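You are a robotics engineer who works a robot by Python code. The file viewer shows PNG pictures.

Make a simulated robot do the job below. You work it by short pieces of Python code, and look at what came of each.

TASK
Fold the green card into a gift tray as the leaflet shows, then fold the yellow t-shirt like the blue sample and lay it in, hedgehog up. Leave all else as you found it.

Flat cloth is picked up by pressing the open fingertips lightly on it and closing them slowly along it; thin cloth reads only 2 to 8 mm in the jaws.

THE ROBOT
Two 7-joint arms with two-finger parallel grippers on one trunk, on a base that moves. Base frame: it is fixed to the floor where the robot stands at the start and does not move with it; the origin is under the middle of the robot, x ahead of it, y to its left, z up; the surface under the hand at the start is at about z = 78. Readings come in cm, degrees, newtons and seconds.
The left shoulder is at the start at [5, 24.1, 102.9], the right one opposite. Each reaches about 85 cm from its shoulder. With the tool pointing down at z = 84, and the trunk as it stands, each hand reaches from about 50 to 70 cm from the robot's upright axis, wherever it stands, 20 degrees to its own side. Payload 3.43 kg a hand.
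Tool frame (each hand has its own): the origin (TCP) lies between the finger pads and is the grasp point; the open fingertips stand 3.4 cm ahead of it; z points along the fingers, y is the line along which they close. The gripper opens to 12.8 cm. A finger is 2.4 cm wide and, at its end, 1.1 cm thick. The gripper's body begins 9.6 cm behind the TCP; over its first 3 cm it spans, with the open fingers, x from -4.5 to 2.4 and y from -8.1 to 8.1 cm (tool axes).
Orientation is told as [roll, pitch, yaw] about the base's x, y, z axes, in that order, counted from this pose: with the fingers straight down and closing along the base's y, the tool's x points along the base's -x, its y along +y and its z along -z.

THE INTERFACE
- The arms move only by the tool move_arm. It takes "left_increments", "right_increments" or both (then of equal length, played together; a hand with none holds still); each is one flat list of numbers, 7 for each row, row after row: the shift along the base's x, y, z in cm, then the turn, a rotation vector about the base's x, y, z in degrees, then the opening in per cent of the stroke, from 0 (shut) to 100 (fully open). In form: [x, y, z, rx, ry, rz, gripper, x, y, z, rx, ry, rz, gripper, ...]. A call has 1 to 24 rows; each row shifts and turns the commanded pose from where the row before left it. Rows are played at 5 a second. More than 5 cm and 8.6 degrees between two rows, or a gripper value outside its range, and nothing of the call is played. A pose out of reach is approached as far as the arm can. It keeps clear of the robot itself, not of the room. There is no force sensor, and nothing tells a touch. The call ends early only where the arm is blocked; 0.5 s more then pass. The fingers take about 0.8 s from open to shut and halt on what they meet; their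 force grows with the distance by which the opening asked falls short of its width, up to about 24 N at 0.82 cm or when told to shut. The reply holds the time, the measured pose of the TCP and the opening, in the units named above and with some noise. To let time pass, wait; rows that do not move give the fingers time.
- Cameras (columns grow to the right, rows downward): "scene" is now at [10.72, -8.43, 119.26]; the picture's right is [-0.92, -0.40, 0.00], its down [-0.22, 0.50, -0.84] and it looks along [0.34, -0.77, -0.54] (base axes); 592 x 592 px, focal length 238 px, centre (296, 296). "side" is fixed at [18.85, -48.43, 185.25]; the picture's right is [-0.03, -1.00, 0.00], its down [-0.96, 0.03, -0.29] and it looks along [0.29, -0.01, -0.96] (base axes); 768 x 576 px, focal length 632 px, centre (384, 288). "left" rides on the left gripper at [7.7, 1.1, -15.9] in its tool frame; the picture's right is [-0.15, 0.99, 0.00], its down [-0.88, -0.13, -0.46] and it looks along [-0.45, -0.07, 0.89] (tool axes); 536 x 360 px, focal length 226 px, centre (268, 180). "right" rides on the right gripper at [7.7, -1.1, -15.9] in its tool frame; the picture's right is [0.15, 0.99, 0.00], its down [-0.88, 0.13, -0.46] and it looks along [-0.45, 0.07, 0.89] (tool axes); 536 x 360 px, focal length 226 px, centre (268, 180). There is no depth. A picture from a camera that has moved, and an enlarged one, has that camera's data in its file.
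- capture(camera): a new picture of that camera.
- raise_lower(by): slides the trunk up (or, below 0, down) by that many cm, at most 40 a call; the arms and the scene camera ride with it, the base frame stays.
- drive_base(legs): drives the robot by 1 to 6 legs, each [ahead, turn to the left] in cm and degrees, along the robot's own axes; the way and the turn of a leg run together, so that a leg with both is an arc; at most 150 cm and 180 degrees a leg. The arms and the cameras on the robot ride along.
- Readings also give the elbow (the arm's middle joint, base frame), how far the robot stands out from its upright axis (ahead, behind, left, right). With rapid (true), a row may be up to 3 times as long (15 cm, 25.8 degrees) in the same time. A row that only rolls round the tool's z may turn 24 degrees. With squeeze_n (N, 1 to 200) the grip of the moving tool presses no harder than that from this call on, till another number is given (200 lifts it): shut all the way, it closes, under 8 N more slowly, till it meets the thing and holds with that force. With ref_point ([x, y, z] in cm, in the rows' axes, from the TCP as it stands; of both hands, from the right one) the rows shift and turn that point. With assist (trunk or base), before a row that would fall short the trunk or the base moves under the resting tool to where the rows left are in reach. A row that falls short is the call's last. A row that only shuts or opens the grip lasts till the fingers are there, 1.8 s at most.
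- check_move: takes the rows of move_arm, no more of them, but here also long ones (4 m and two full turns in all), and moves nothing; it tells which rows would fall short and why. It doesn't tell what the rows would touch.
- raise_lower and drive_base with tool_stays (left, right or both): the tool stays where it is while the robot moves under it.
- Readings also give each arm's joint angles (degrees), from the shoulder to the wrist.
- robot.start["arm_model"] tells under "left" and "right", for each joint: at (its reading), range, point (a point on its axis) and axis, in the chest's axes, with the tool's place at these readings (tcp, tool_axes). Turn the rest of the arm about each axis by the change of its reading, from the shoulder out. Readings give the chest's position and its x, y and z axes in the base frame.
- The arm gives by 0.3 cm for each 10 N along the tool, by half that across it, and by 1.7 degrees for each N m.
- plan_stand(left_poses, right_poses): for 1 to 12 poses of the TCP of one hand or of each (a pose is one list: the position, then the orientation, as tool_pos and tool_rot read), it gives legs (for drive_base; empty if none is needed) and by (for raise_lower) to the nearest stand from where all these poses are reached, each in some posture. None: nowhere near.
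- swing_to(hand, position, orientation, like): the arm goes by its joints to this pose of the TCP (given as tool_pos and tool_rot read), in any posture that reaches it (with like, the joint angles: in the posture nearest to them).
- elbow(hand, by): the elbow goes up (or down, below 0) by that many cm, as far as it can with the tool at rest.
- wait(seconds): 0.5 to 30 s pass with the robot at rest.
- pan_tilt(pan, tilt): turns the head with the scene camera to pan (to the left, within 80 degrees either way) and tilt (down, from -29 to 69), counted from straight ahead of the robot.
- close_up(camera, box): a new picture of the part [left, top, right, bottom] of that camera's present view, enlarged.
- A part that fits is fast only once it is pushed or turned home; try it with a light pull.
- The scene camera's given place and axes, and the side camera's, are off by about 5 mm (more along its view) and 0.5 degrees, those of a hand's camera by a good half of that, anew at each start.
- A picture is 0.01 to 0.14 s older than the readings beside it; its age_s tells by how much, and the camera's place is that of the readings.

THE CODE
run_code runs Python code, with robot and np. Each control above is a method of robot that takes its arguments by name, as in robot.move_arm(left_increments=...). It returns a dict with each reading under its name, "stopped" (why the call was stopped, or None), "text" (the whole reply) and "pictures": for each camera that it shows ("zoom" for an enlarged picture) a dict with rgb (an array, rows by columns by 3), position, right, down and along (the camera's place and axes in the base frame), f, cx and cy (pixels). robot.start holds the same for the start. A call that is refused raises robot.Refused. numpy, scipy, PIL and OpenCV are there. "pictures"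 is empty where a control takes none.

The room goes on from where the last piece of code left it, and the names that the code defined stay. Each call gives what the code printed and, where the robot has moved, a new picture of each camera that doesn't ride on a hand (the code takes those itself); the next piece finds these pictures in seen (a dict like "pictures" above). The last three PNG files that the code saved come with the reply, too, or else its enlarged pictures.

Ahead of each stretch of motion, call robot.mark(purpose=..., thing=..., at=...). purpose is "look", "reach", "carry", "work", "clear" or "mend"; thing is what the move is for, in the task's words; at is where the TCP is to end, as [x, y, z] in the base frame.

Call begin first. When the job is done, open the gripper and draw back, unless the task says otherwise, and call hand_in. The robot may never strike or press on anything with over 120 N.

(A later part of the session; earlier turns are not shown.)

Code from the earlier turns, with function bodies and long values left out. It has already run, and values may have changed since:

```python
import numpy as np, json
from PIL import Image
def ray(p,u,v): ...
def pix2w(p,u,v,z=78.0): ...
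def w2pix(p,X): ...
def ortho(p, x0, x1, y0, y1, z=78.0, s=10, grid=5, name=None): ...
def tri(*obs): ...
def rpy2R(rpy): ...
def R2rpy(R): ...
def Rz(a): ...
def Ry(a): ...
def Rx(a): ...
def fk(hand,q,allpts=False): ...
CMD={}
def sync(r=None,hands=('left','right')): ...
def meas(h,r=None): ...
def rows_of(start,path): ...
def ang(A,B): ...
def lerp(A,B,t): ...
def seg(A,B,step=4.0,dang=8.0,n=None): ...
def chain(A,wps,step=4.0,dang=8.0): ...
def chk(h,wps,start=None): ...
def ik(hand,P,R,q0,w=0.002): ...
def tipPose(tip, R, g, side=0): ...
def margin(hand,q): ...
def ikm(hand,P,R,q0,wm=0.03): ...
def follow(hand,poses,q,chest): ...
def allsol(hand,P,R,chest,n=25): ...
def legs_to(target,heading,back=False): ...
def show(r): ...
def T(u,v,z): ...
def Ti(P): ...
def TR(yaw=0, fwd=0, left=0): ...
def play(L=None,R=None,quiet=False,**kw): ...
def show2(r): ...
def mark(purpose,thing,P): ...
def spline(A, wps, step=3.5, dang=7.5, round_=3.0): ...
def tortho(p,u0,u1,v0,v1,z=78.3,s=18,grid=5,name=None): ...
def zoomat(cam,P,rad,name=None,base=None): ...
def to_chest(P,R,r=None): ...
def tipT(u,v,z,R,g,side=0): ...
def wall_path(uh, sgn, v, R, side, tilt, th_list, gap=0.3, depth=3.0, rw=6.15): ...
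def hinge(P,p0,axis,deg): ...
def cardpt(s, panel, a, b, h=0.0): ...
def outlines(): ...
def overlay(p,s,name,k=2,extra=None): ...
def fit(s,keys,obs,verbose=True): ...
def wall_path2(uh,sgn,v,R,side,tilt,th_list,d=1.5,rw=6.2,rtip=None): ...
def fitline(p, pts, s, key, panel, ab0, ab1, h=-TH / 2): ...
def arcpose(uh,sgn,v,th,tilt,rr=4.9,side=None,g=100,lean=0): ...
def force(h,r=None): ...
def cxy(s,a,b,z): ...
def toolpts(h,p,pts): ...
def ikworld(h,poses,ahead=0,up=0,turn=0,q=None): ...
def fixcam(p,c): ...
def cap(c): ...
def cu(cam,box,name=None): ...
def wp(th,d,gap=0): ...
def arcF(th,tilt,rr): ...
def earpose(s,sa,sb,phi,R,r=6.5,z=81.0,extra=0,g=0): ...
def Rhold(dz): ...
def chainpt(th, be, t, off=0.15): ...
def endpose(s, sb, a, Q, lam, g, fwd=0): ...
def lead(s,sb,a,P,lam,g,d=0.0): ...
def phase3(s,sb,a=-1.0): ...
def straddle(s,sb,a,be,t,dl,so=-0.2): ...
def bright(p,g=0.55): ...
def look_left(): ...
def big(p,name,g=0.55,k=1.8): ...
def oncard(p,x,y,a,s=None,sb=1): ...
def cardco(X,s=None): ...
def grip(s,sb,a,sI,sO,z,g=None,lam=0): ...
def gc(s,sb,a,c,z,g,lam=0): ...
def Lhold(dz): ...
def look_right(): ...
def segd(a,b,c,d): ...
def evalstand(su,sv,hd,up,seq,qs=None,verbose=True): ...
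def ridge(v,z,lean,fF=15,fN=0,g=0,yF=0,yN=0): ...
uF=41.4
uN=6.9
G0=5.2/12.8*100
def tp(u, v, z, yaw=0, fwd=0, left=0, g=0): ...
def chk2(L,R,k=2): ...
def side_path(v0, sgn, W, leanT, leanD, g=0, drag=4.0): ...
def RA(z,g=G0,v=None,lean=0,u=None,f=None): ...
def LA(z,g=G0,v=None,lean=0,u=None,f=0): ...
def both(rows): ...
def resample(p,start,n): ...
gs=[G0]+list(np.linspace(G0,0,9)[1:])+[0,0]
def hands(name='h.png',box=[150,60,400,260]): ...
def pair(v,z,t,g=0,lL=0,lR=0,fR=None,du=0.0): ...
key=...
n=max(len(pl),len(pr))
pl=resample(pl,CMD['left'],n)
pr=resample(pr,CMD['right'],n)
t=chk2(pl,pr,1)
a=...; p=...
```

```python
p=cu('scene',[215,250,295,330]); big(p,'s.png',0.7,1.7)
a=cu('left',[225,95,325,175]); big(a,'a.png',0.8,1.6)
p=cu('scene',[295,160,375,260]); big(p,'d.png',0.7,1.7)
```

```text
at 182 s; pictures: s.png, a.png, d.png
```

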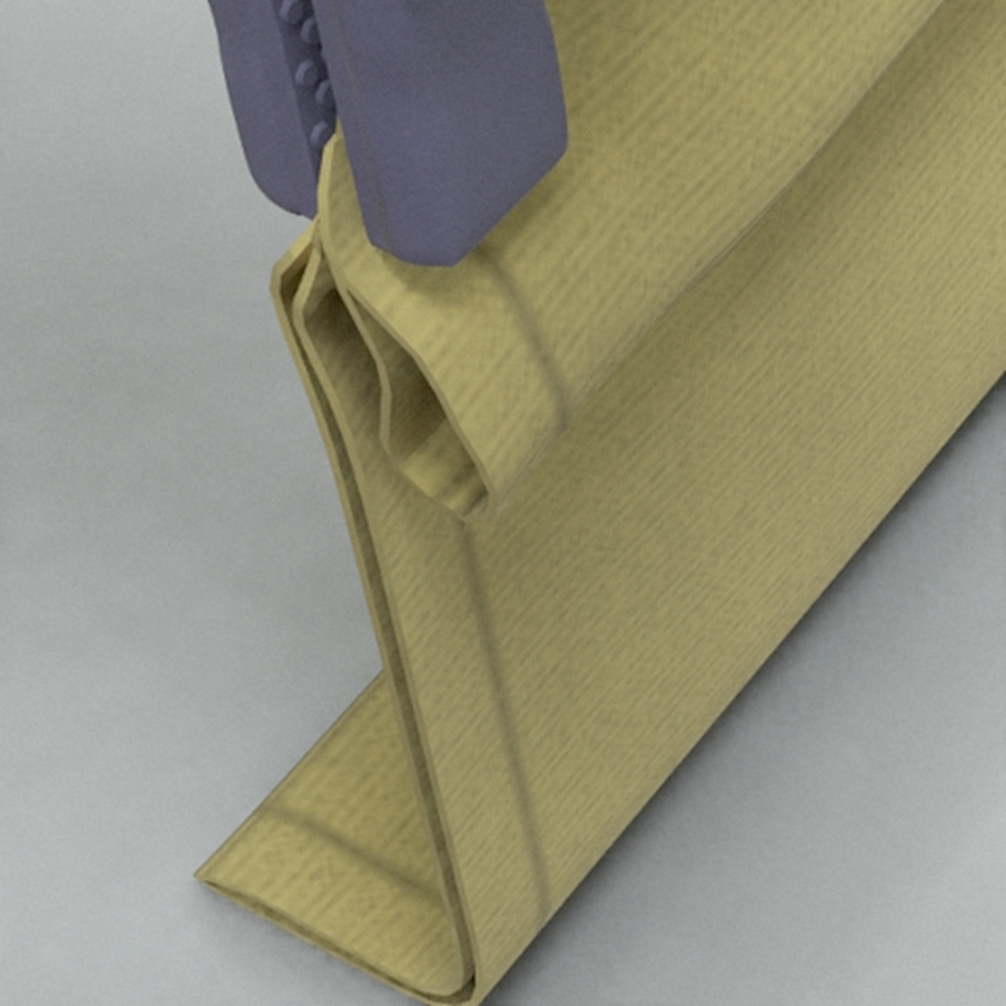

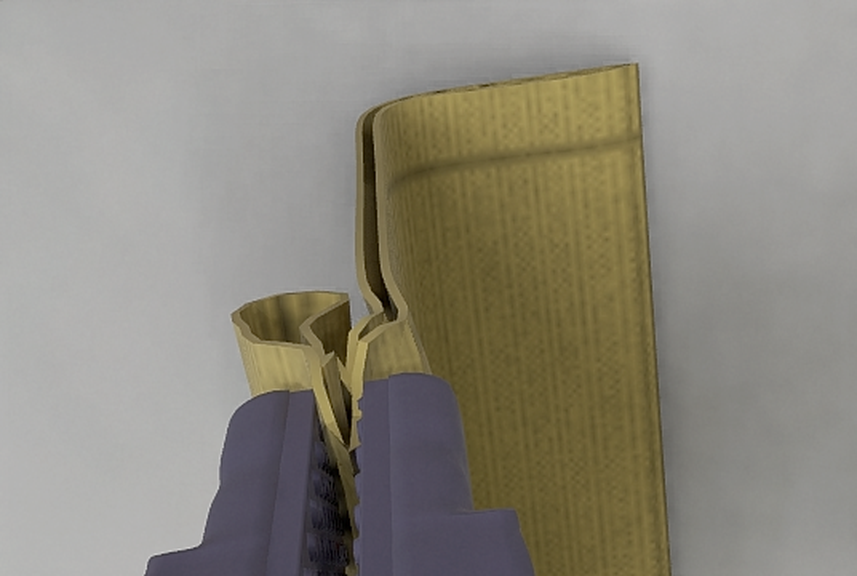

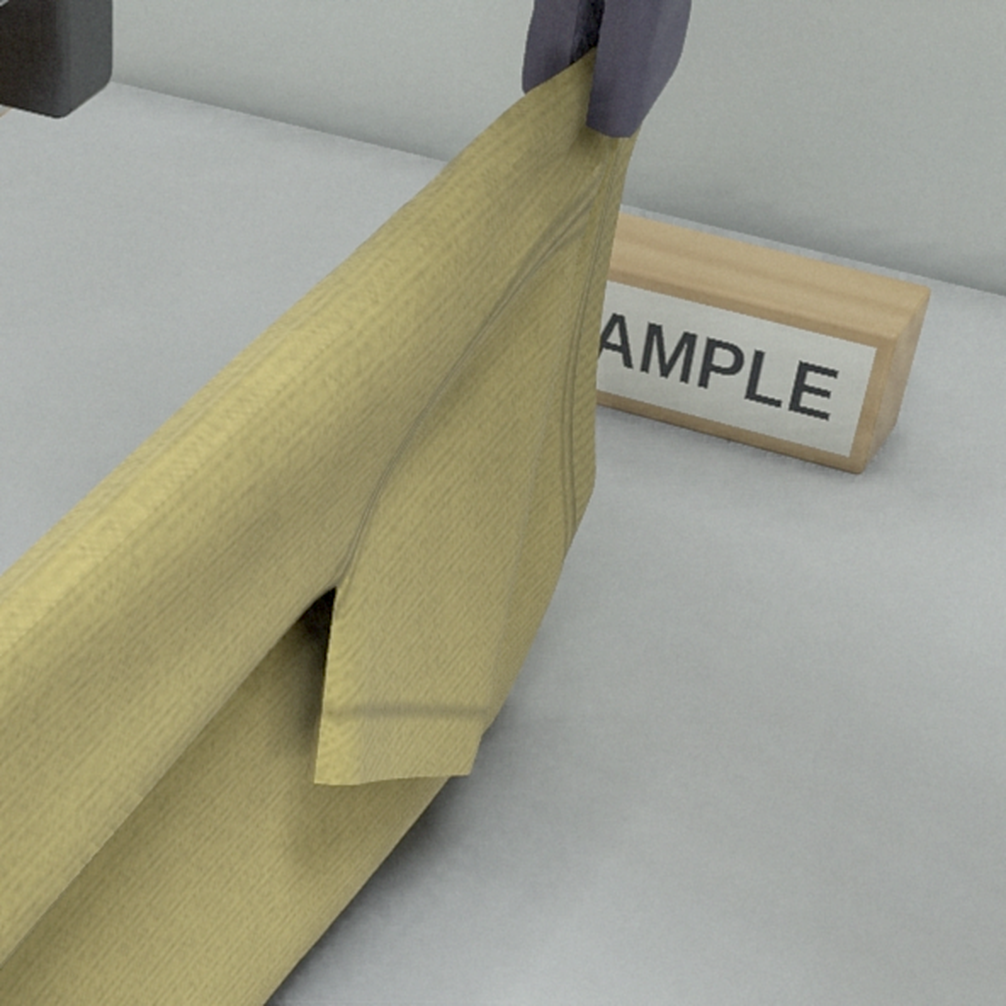

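```python
key=[pair(119.5,91.3,0,fR=23,lR=10,du=0.5,lL=1),pair(115.3,87,0,fR=21,lR=10,du=0.5,lL=3),pair(111.6,82.8,0,fR=20,lR=10,du=0.5,lL=5),pair(108.6,80.7,0,fR=20,lR=10,du=0.4,lL=7),pair(105.9,79.3,0,fR=20,lR=10,du=0.3,lL=7)]
pl=spline(CMD['left'],[k[0] for k in key],step=1.7); pr=spline(CMD['right'],[k[1] for k in key],step=1.7)
n=max(len(pl),len(pr)); pl=resample(pl,CMD['left'],n); pr=resample(pr,CMD['right'],n)
ex=pair(104.6,80.5,0,fR=20,lR=8,du=0.3,lL=5)
t=chk2(pl+[ex[0]],pr+[ex[1]],1); print(n,t)
if 'every row' in t:
    mark('work','yellow t-shirt, fold the right side under',pr[-1][0])
    r=play(L=pl,R=pr)
    a=cap('left'); b=cap('right')
    im=np.vstack([bright(a,0.7)['rgb'],bright(b,0.7)['rgb']]); Image.fromarray(im).resize((964,1296),Image.LANCZOS).save('h.png')
    p=cu('scene',[280,300,400,410]); big(p,'s.png',0.7,1.6)
    p=cu('side',[0,60,280,330]); big(p,'d.png',0.7,1.4)
```

```text
14 every row is in reach
t 184.9 stopped None base [17.19, 3.77, 20.1] chest z 102.88
  left uvz [  6.61 105.48  82.77] rot [ 6.9 -0.2 -0.1] w 0.41 cmd-meas [-0.01  0.01 -0.1 ] dang 0.2 [ 104  -12  -94   93  -79   88 -110]
  right uvz [ 40.18 105.26  82.83] rot [ 10.9 -20.1  -3.8] w 0.43 cmd-meas [0.14 0.08 0.03] dang 0.5 [ 112   50 -118   95   84  -65   83]
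at 185 s; pictures: scene, side, h.png, s.png, d.png
```

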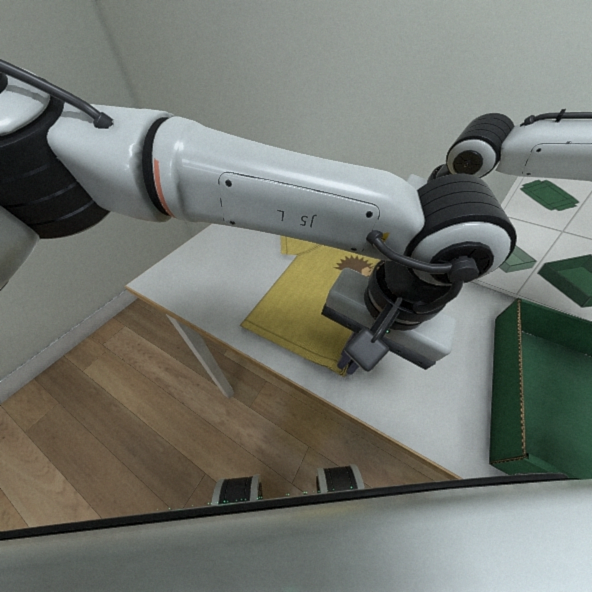

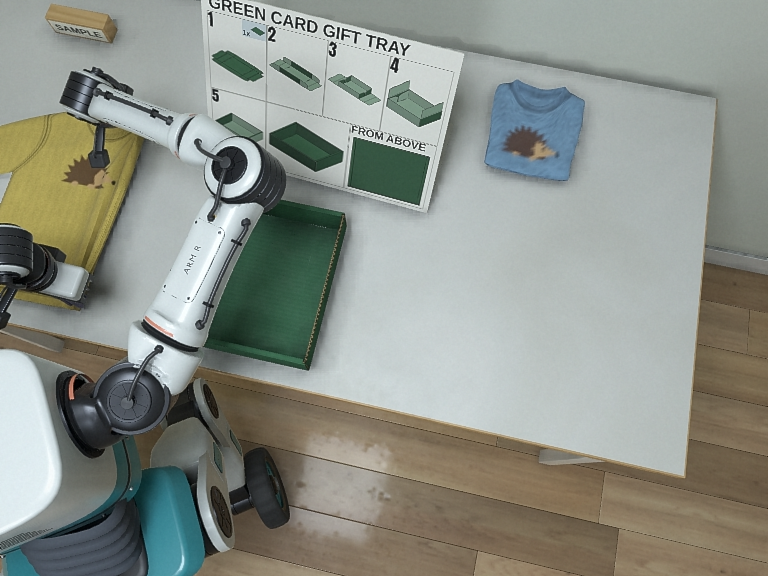

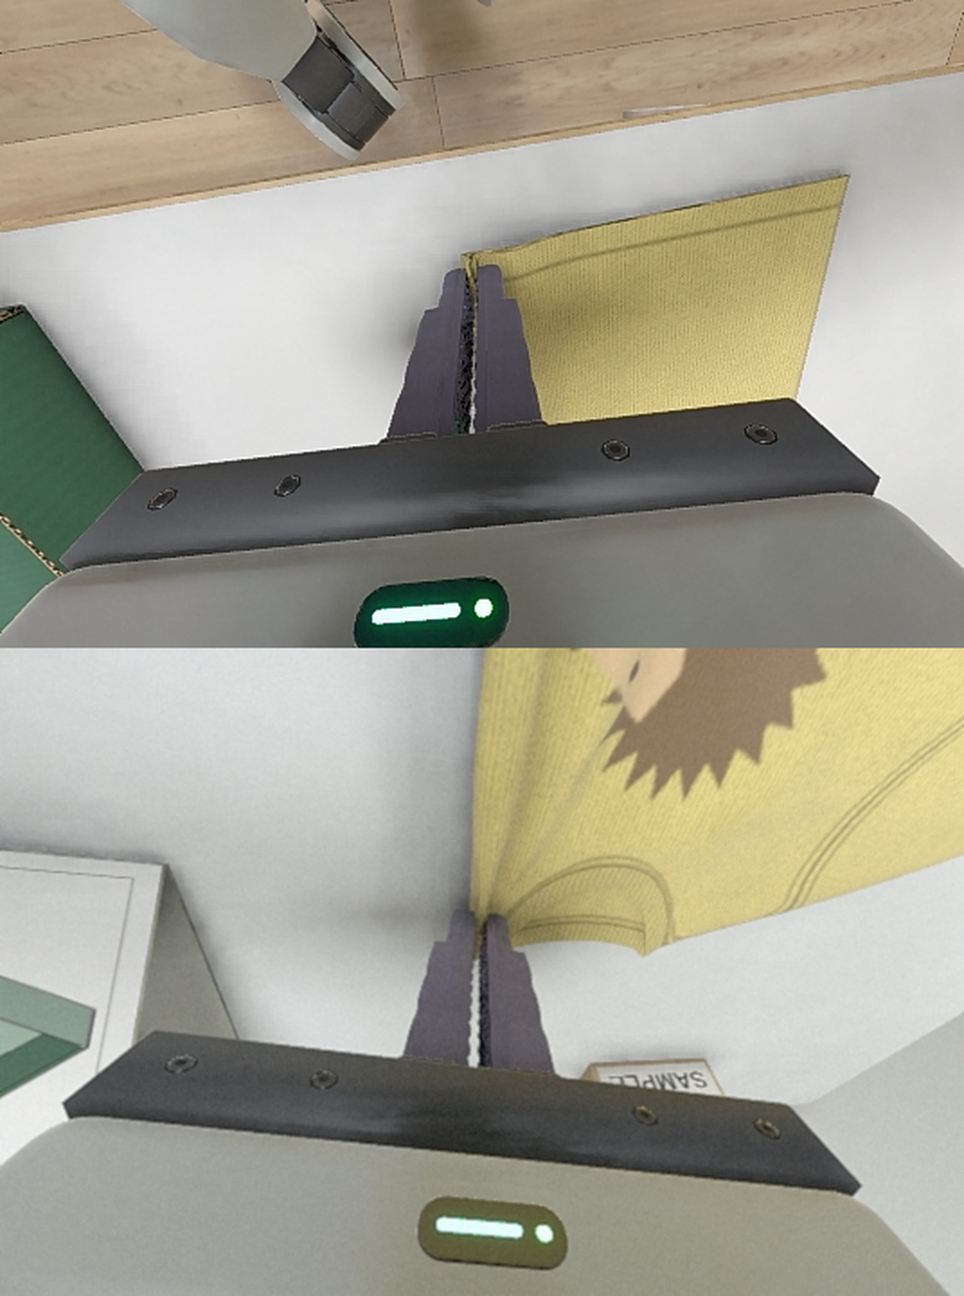

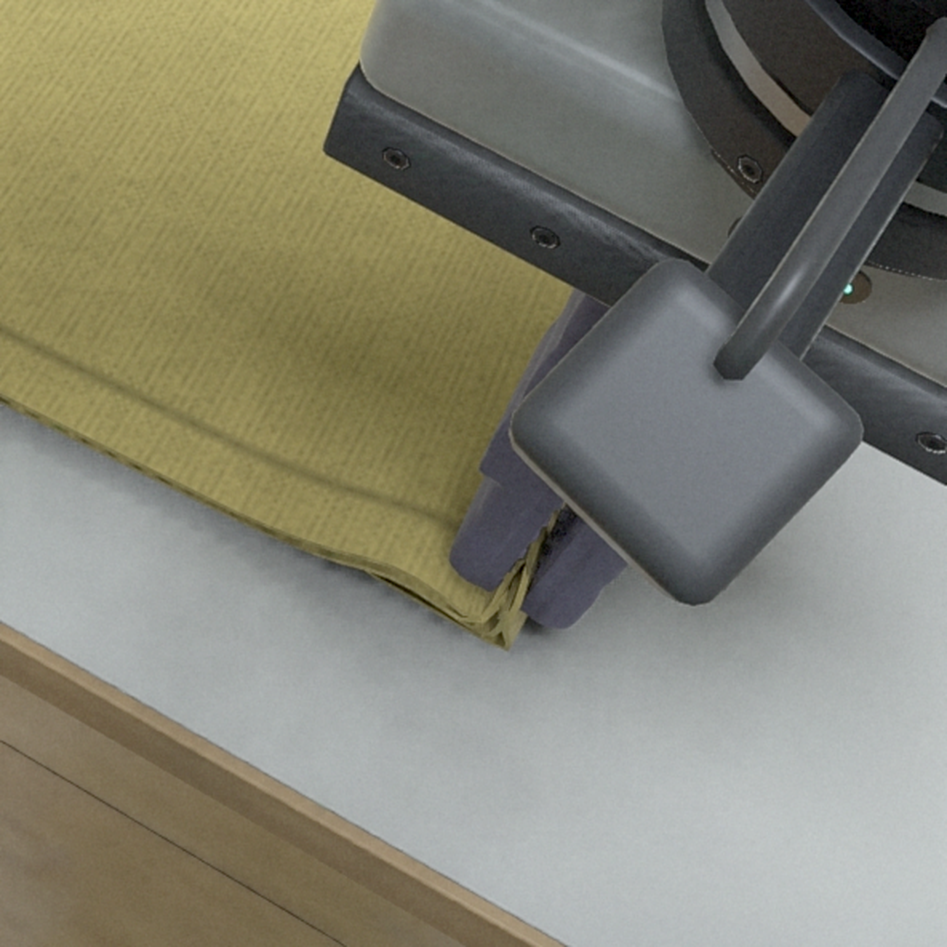

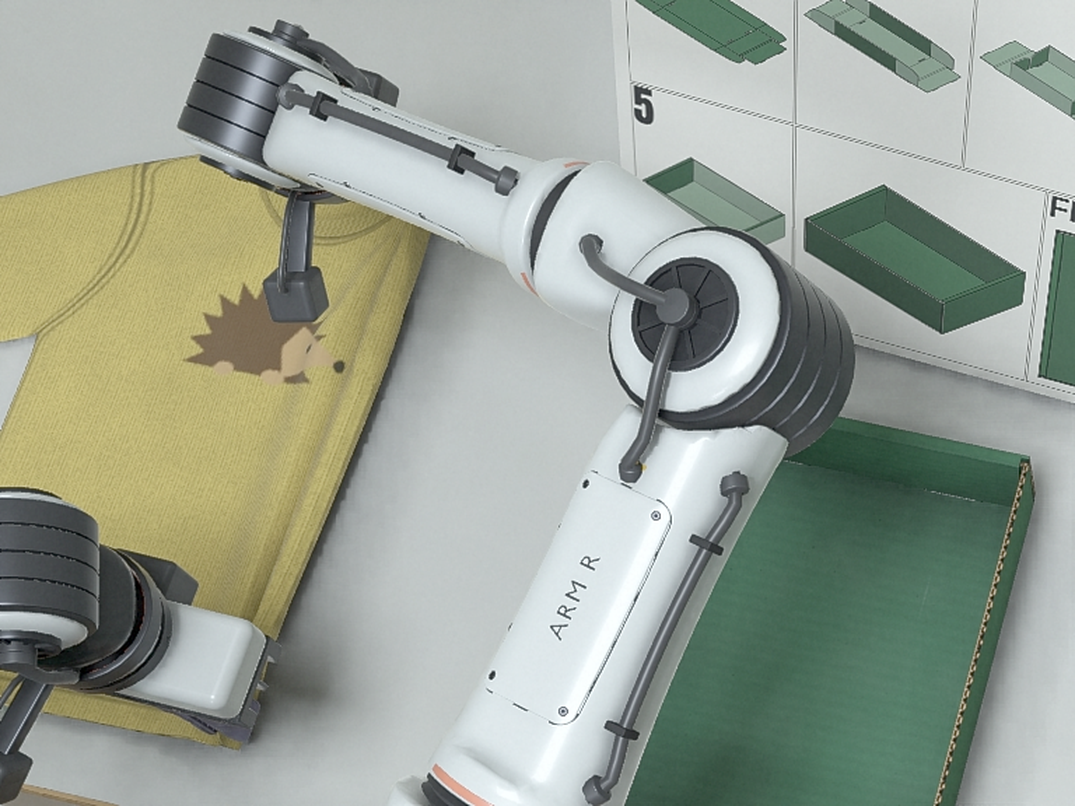

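```python
I1=tortho(cap('left'),-2,50,96,140,z=78.3,s=12)
I2=tortho(cap('right'),-2,50,96,140,z=78.3,s=12)
I3=tortho(cu('side',[0,60,280,330]),-2,50,96,140,z=78.3,s=12)
I4=tortho(cu('scene',[210,180,470,410]),-2,50,96,140,z=78.3,s=12)
Image.fromarray(np.vstack([np.hstack([np.array(I1),np.array(I2)]),np.hstack([np.array(I3),np.array(I4)])])).save('o.png')
```

```text
at 185 s; pictures: o.png
```

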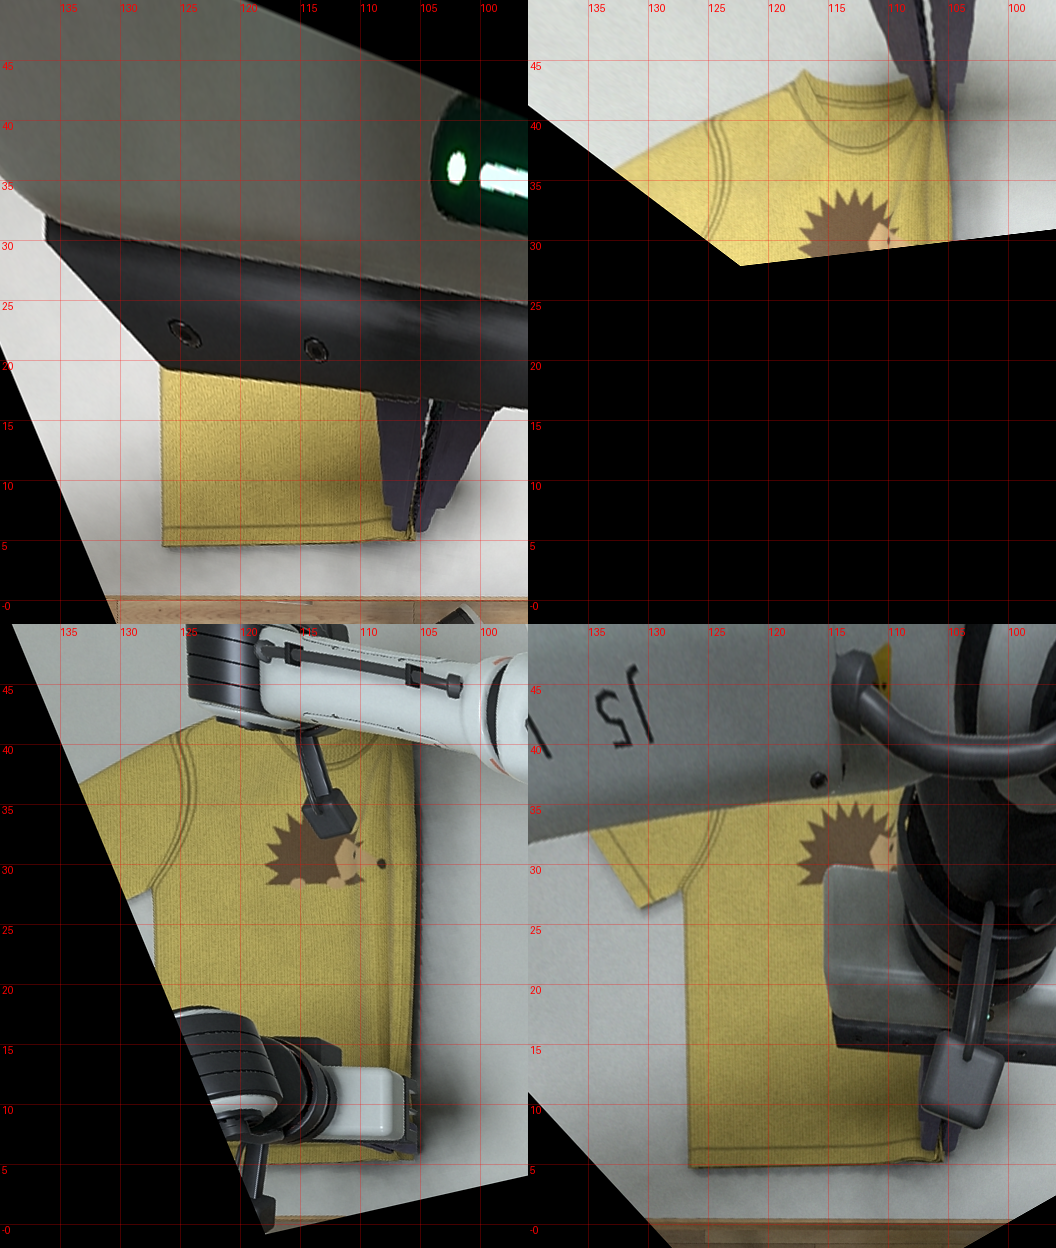

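```python
g1=20
mark('clear','yellow t-shirt, right fold',RA(83,v=105)[0])
k1=pair(105.3,79.4,0,g=12,fR=20,lR=10,du=0.3,lL=7); k2=pair(104.8,79.6,0,g=g1,fR=20,lR=9,du=0.3,lL=6); k3=pair(104.6,80.6,0,g=g1,fR=20,lR=8,du=0.3,lL=5)
k4=pair(105,83.5,0,g=g1+4,fR=20,lR=6,du=0.3,lL=3)
play(L=[k1[0],k2[0],k2[0],k3[0],lerp(k3[0],k4[0],0.5),k4[0]],R=[k1[1],k2[1],k2[1],k3[1],lerp(k3[1],k4[1],0.5),k4[1]],quiet=True)
def LB(z,g=G0,v=120.1,lean=0,u=6.5,f=0): return tp(u,v,z,yaw=0,fwd=f,left=lean,g=g)
def RB(z,g=G0,v=120.7,lean=0,u=40.3,f=16): return tp(u,v,z,yaw=0,fwd=f,left=lean,g=g)
pl=spline(CMD['left'],[LB(84.5,v=108,g=30),LB(83.5,v=118),LB(80.0)]); pr=spline(CMD['right'],[RB(84.5,v=108,g=30,f=19),RB(83.5,v=118),RB(80.0)])
n=max(len(pl),len(pr)); pl=resample(pl,CMD['left'],n); pr=resample(pr,CMD['right'],n)
t=chk2(pl+[LB(77.9)],pr+[RB(77.9)],1); print(n,t)
if 'every row' in t:
    mark('reach','yellow t-shirt, left fold line at shoulder and hem',RB(78)[0])
    r=play(L=pl,R=pr)
def four(u0=-2,u1=50,v0=96,v1=140,z=78.3,s=12,box=[210,180,470,410]):
    I1=tortho(cap('left'),u0,u1,v0,v1,z=z,s=s); I2=tortho(cap('right'),u0,u1,v0,v1,z=z,s=s)
    I3=tortho(cu('side',[0,60,280,330]),u0,u1,v0,v1,z=z,s=s); I4=tortho(cu('scene',box),u0,u1,v0,v1,z=z,s=s)
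    Image.fromarray(np.vstack([np.hstack([np.array(I1),np.array(I2)]),np.hstack([np.array(I3),np.array(I4)])])).save('o.png')
four()
p=cu('scene',[240,200,440,400]); big(p,'s.png',0.7,1.6)
```

```text
6 every row is in reach
t 189.3 stopped None base [17.18, 3.77, 20.1] chest z 102.84
  left uvz [  6.45 120.01  83.52] rot [ 0.  -0.1  0.1] w 5.14 cmd-meas [ 0.05  0.09 -0.12] dang 0.1 [  99   15  -92  103  -81   88 -127]
  right uvz [ 39.28 120.67  83.57] rot [  0.1 -15.8  -0.2] w 5.21 cmd-meas [0.08 0.03 0.03] dang 0.3 [ 103   14 -112   53   97  -78   72]
at 189 s; pictures: scene, side, o.png, s.png
```

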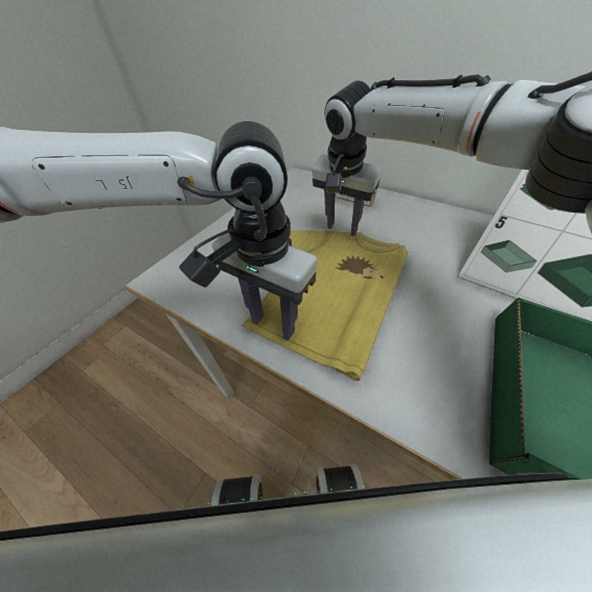

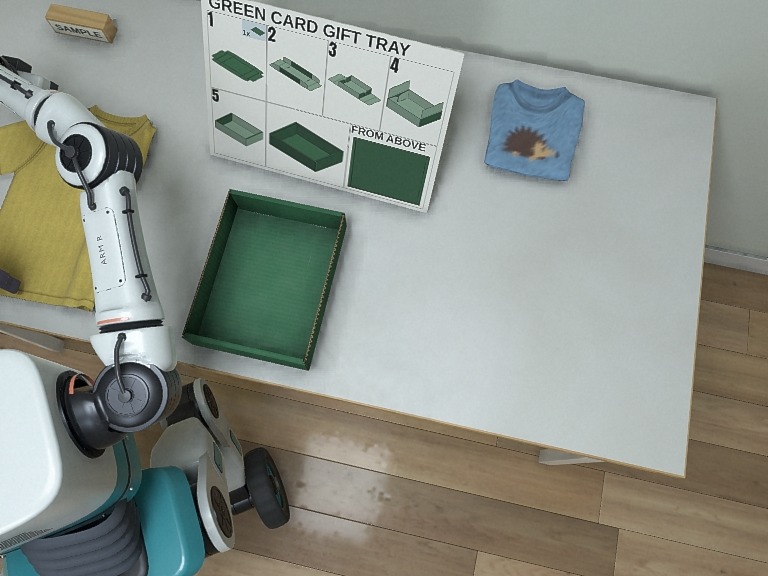

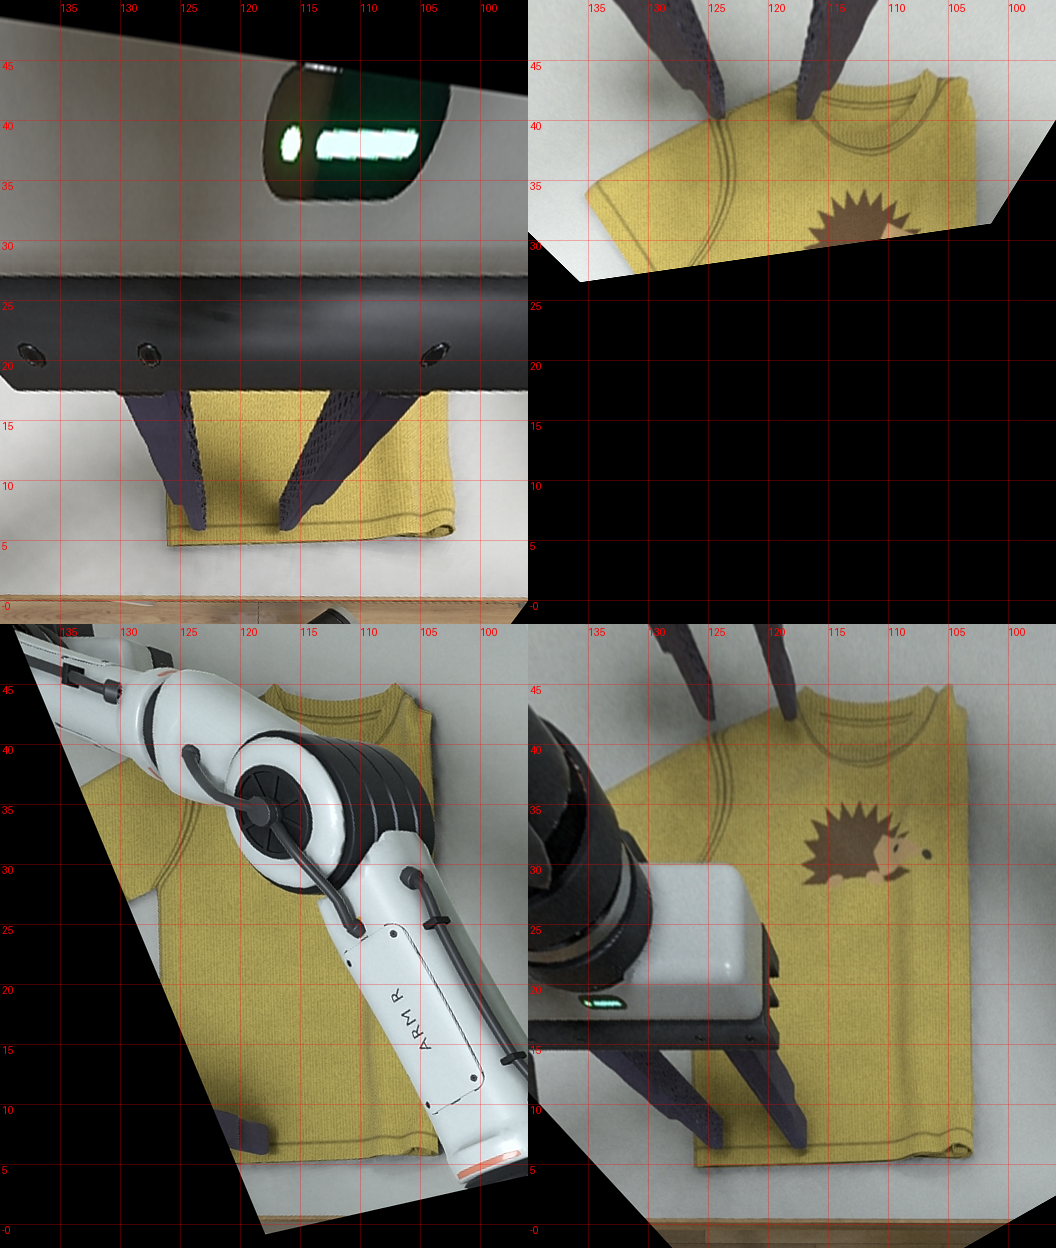

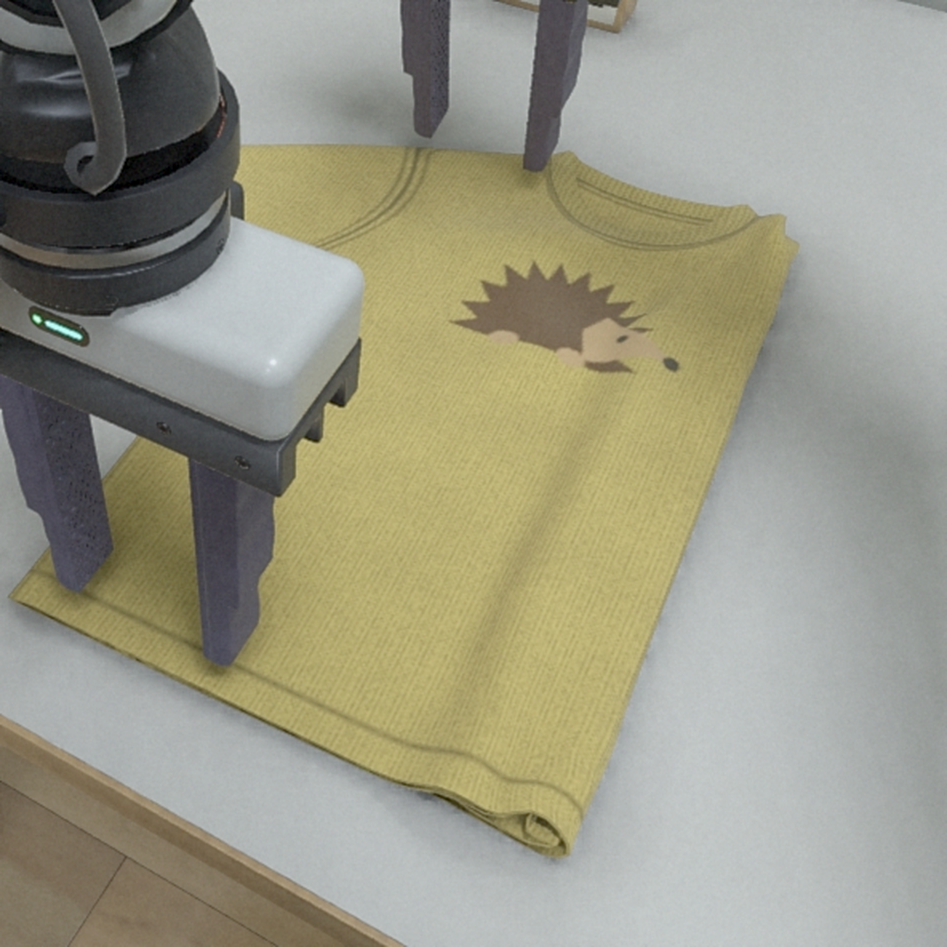

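```python
def LB(z,g=G0,v=119.5,lean=0,u=6.3,f=0): return tp(u,v,z,yaw=0,fwd=f,left=lean,g=g)
def RB(z,g=G0,v=120.1,lean=0,u=40.1,f=16): return tp(u,v,z,yaw=0,fwd=f,left=lean,g=g)
mark('work','yellow t-shirt, pinch the left fold line',RB(77.95)[0])
dn=[79.2,78.5,78.1]
gs=[G0]+list(np.linspace(G0,0,9)[1:])+[0]
r=play(L=[LB(z) for z in dn]+[LB(77.9,g=g) for g in gs],R=[RB(z) for z in dn]+[RB(77.92,g=g) for g in gs])
print(force('left'),force('right'))
four()
a,b=hands()
p=cu('scene',[235,290,315,360]); big(p,'s.png',0.7,1.4)
```

```text
t 198.3 stopped None base [17.19, 3.77, 20.1] chest z 102.89
  left uvz [  6.28 119.37  81.68] rot [-0.1 -0.3 -0. ] w 0.74 cmd-meas [ 0.02  0.13 -0.38] dang 0.3 [  98   15  -94  104  -83   86 -126]
  right uvz [ 39.08 120.09  81.79] rot [  0.1 -16.1  -0.2] w 0.7 cmd-meas [ 0.09  0.01 -0.27] dang 0.2 [ 102   15 -113   56   95  -76   74]
[-1.2  -8.36 12.67] [-3.11 -0.72  8.96]
at 198 s; pictures: scene, side, o.png, h.png, s.png
```

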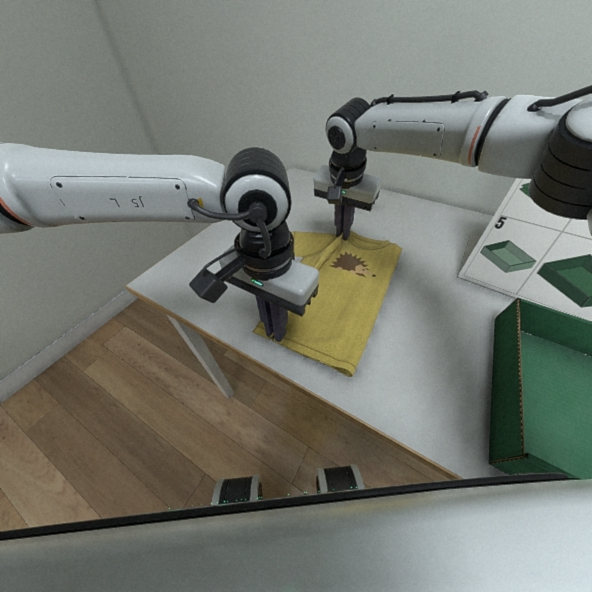

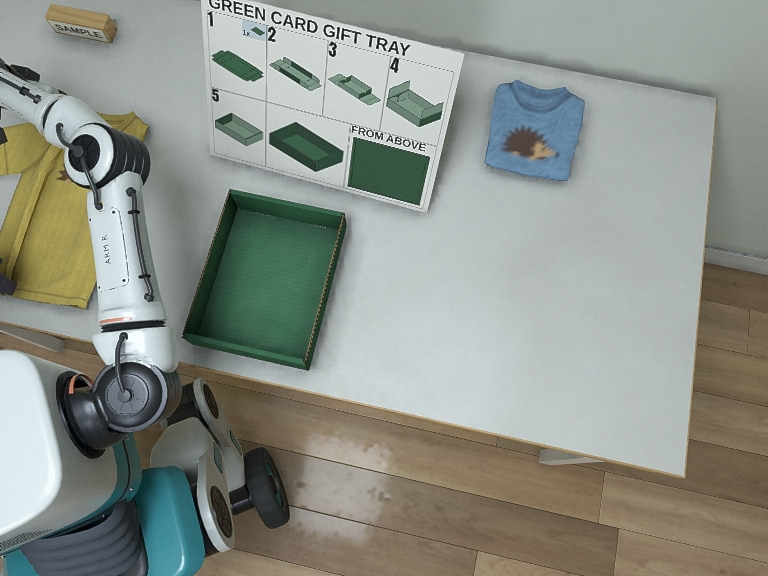

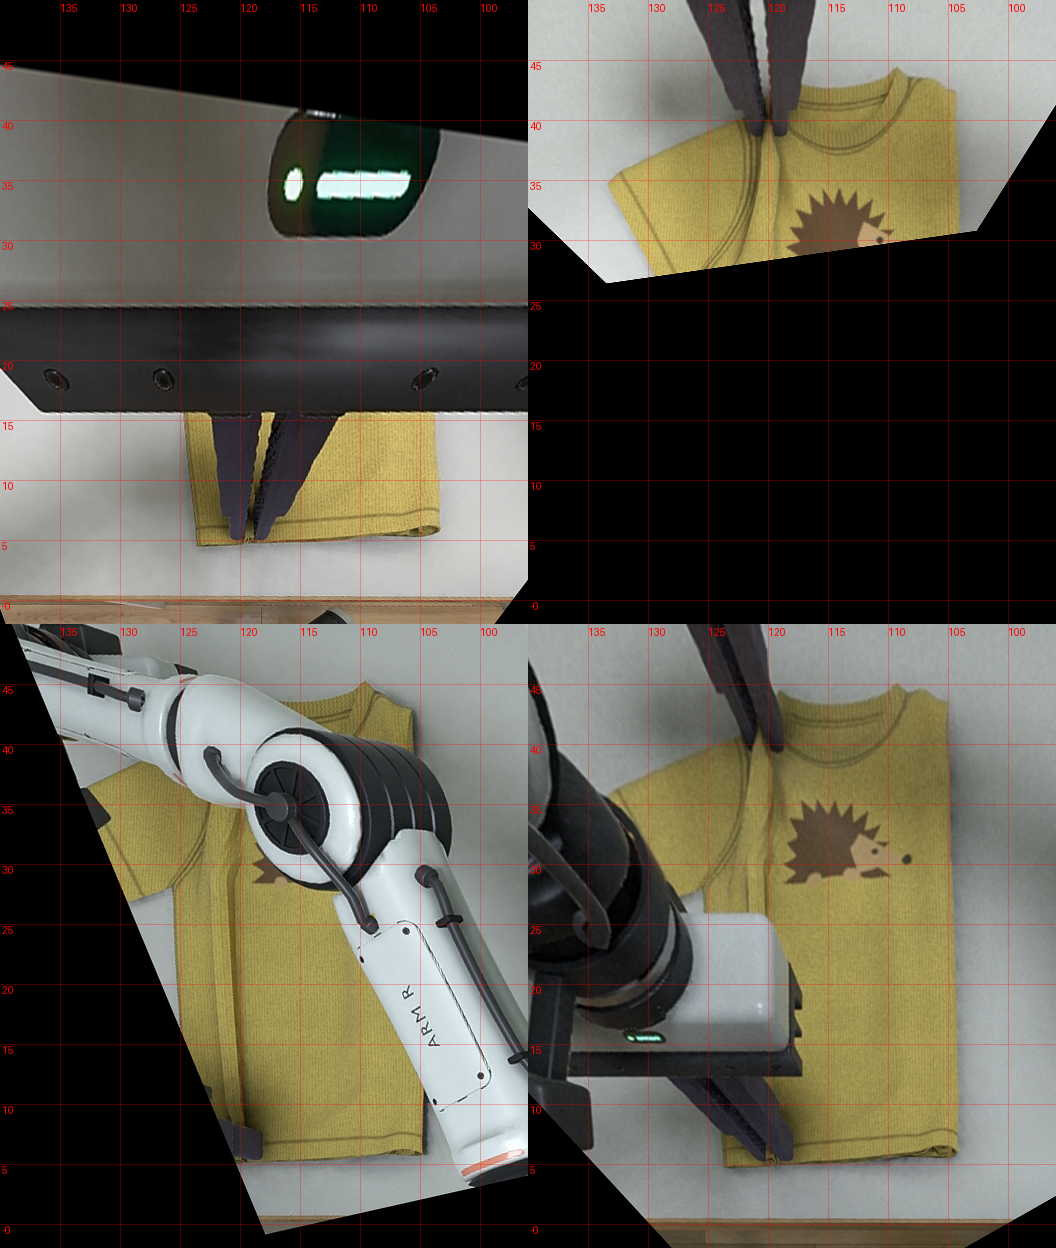

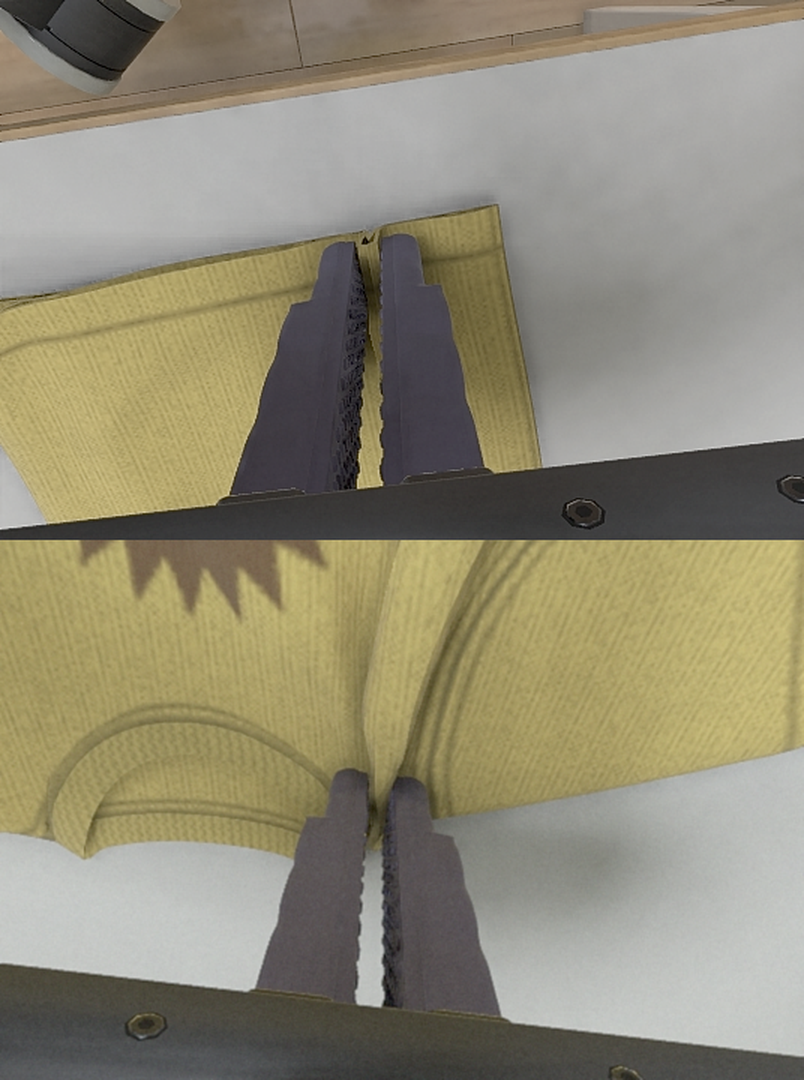

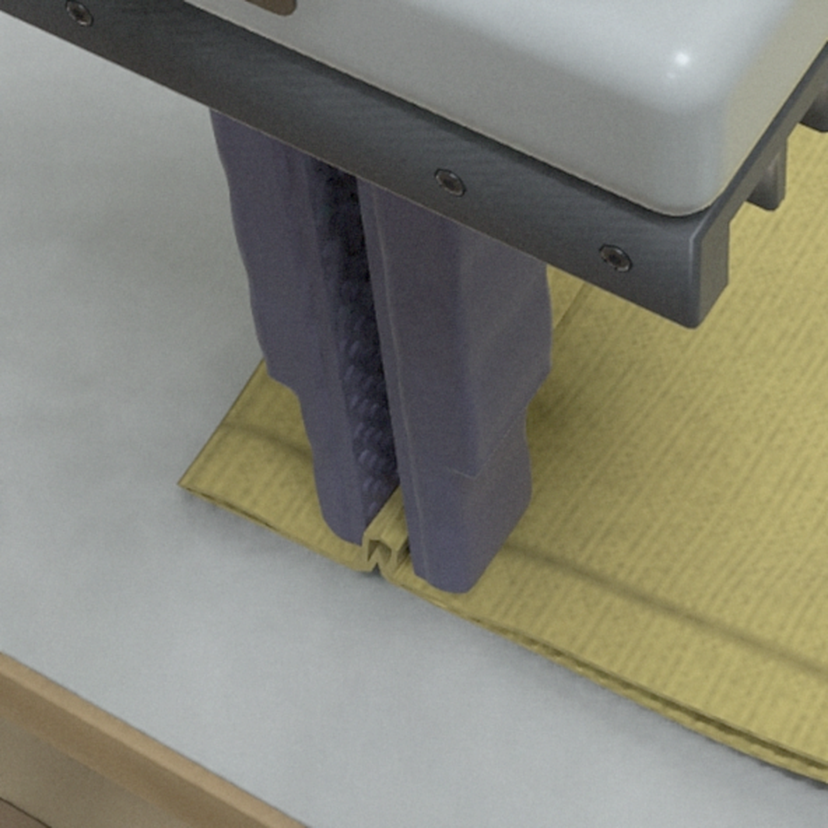

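```python
def pairB(v,z,g=0,lL=0,lR=0,fR=16,du=0.0):
    return LB(z,g=g,v=v-0.3,lean=lL,u=6.3-du), RB(z,g=g,v=v+0.3,lean=lR,f=fR,u=40.1+du*0.5)
key=[pairB(119.4,80,du=0.1),pairB(117,85.3,du=0.3),pairB(112.7,89.9,du=0.4),pairB(107,92.9,du=0.4)]
pl=spline(CMD['left'],[k[0] for k in key],step=1.8); pr=spline(CMD['right'],[k[1] for k in key],step=1.8)
n=max(len(pl),len(pr)); pl=resample(pl,CMD['left'],n); pr=resample(pr,CMD['right'],n)
ex=[pairB(115,85,du=.4,lL=-8,lR=-4,fR=20),pairB(121.5,79.5,du=.3,lL=-15,lR=-8,fR=24),pairB(123,80.6,du=.3,lL=-15,lR=-6,fR=24),pairB(122.5,84,du=.3,lL=-10,lR=-2,fR=24)]
t=chk2(pl+[e[0] for e in ex],pr+[e[1] for e in ex],1); print(n,t)
if 'every row' in t:
    mark('work','yellow t-shirt, fold the left side under',pr[-1][0])
    r=play(L=pl,R=pr)
    a=cap('left'); b=cap('right')
    im=np.vstack([bright(a,0.7)['rgb'],bright(b,0.7)['rgb']]); Image.fromarray(im).resize((964,1296),Image.LANCZOS).save('h.png')
    p=cu('scene',[260,170,480,400]); big(p,'s.png',0.7,1.7)
    p=cu('side',[0,60,280,330]); big(p,'d.png',0.7,1.4)
```

```text
12 every row is in reach
t 201.2 stopped None base [17.19, 3.77, 20.1] chest z 102.92
  left uvz [  5.92 106.66  96.41] rot [-0.1 -0.1  0.1] w 0.38 cmd-meas [-0.02  0.04 -0.11] dang 0.2 [ 113   -5  -80   90  -67   97 -115]
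  right uvz [ 39.31 107.31  96.51] rot [ -0.  -16.   -0.1] w 0.65 cmd-meas [ 0.05 -0.01 -0.01] dang 0.1 [ 122   36 -111   76   99  -89   70]
at 202 s; pictures: scene, side, h.png, s.png, d.png
```

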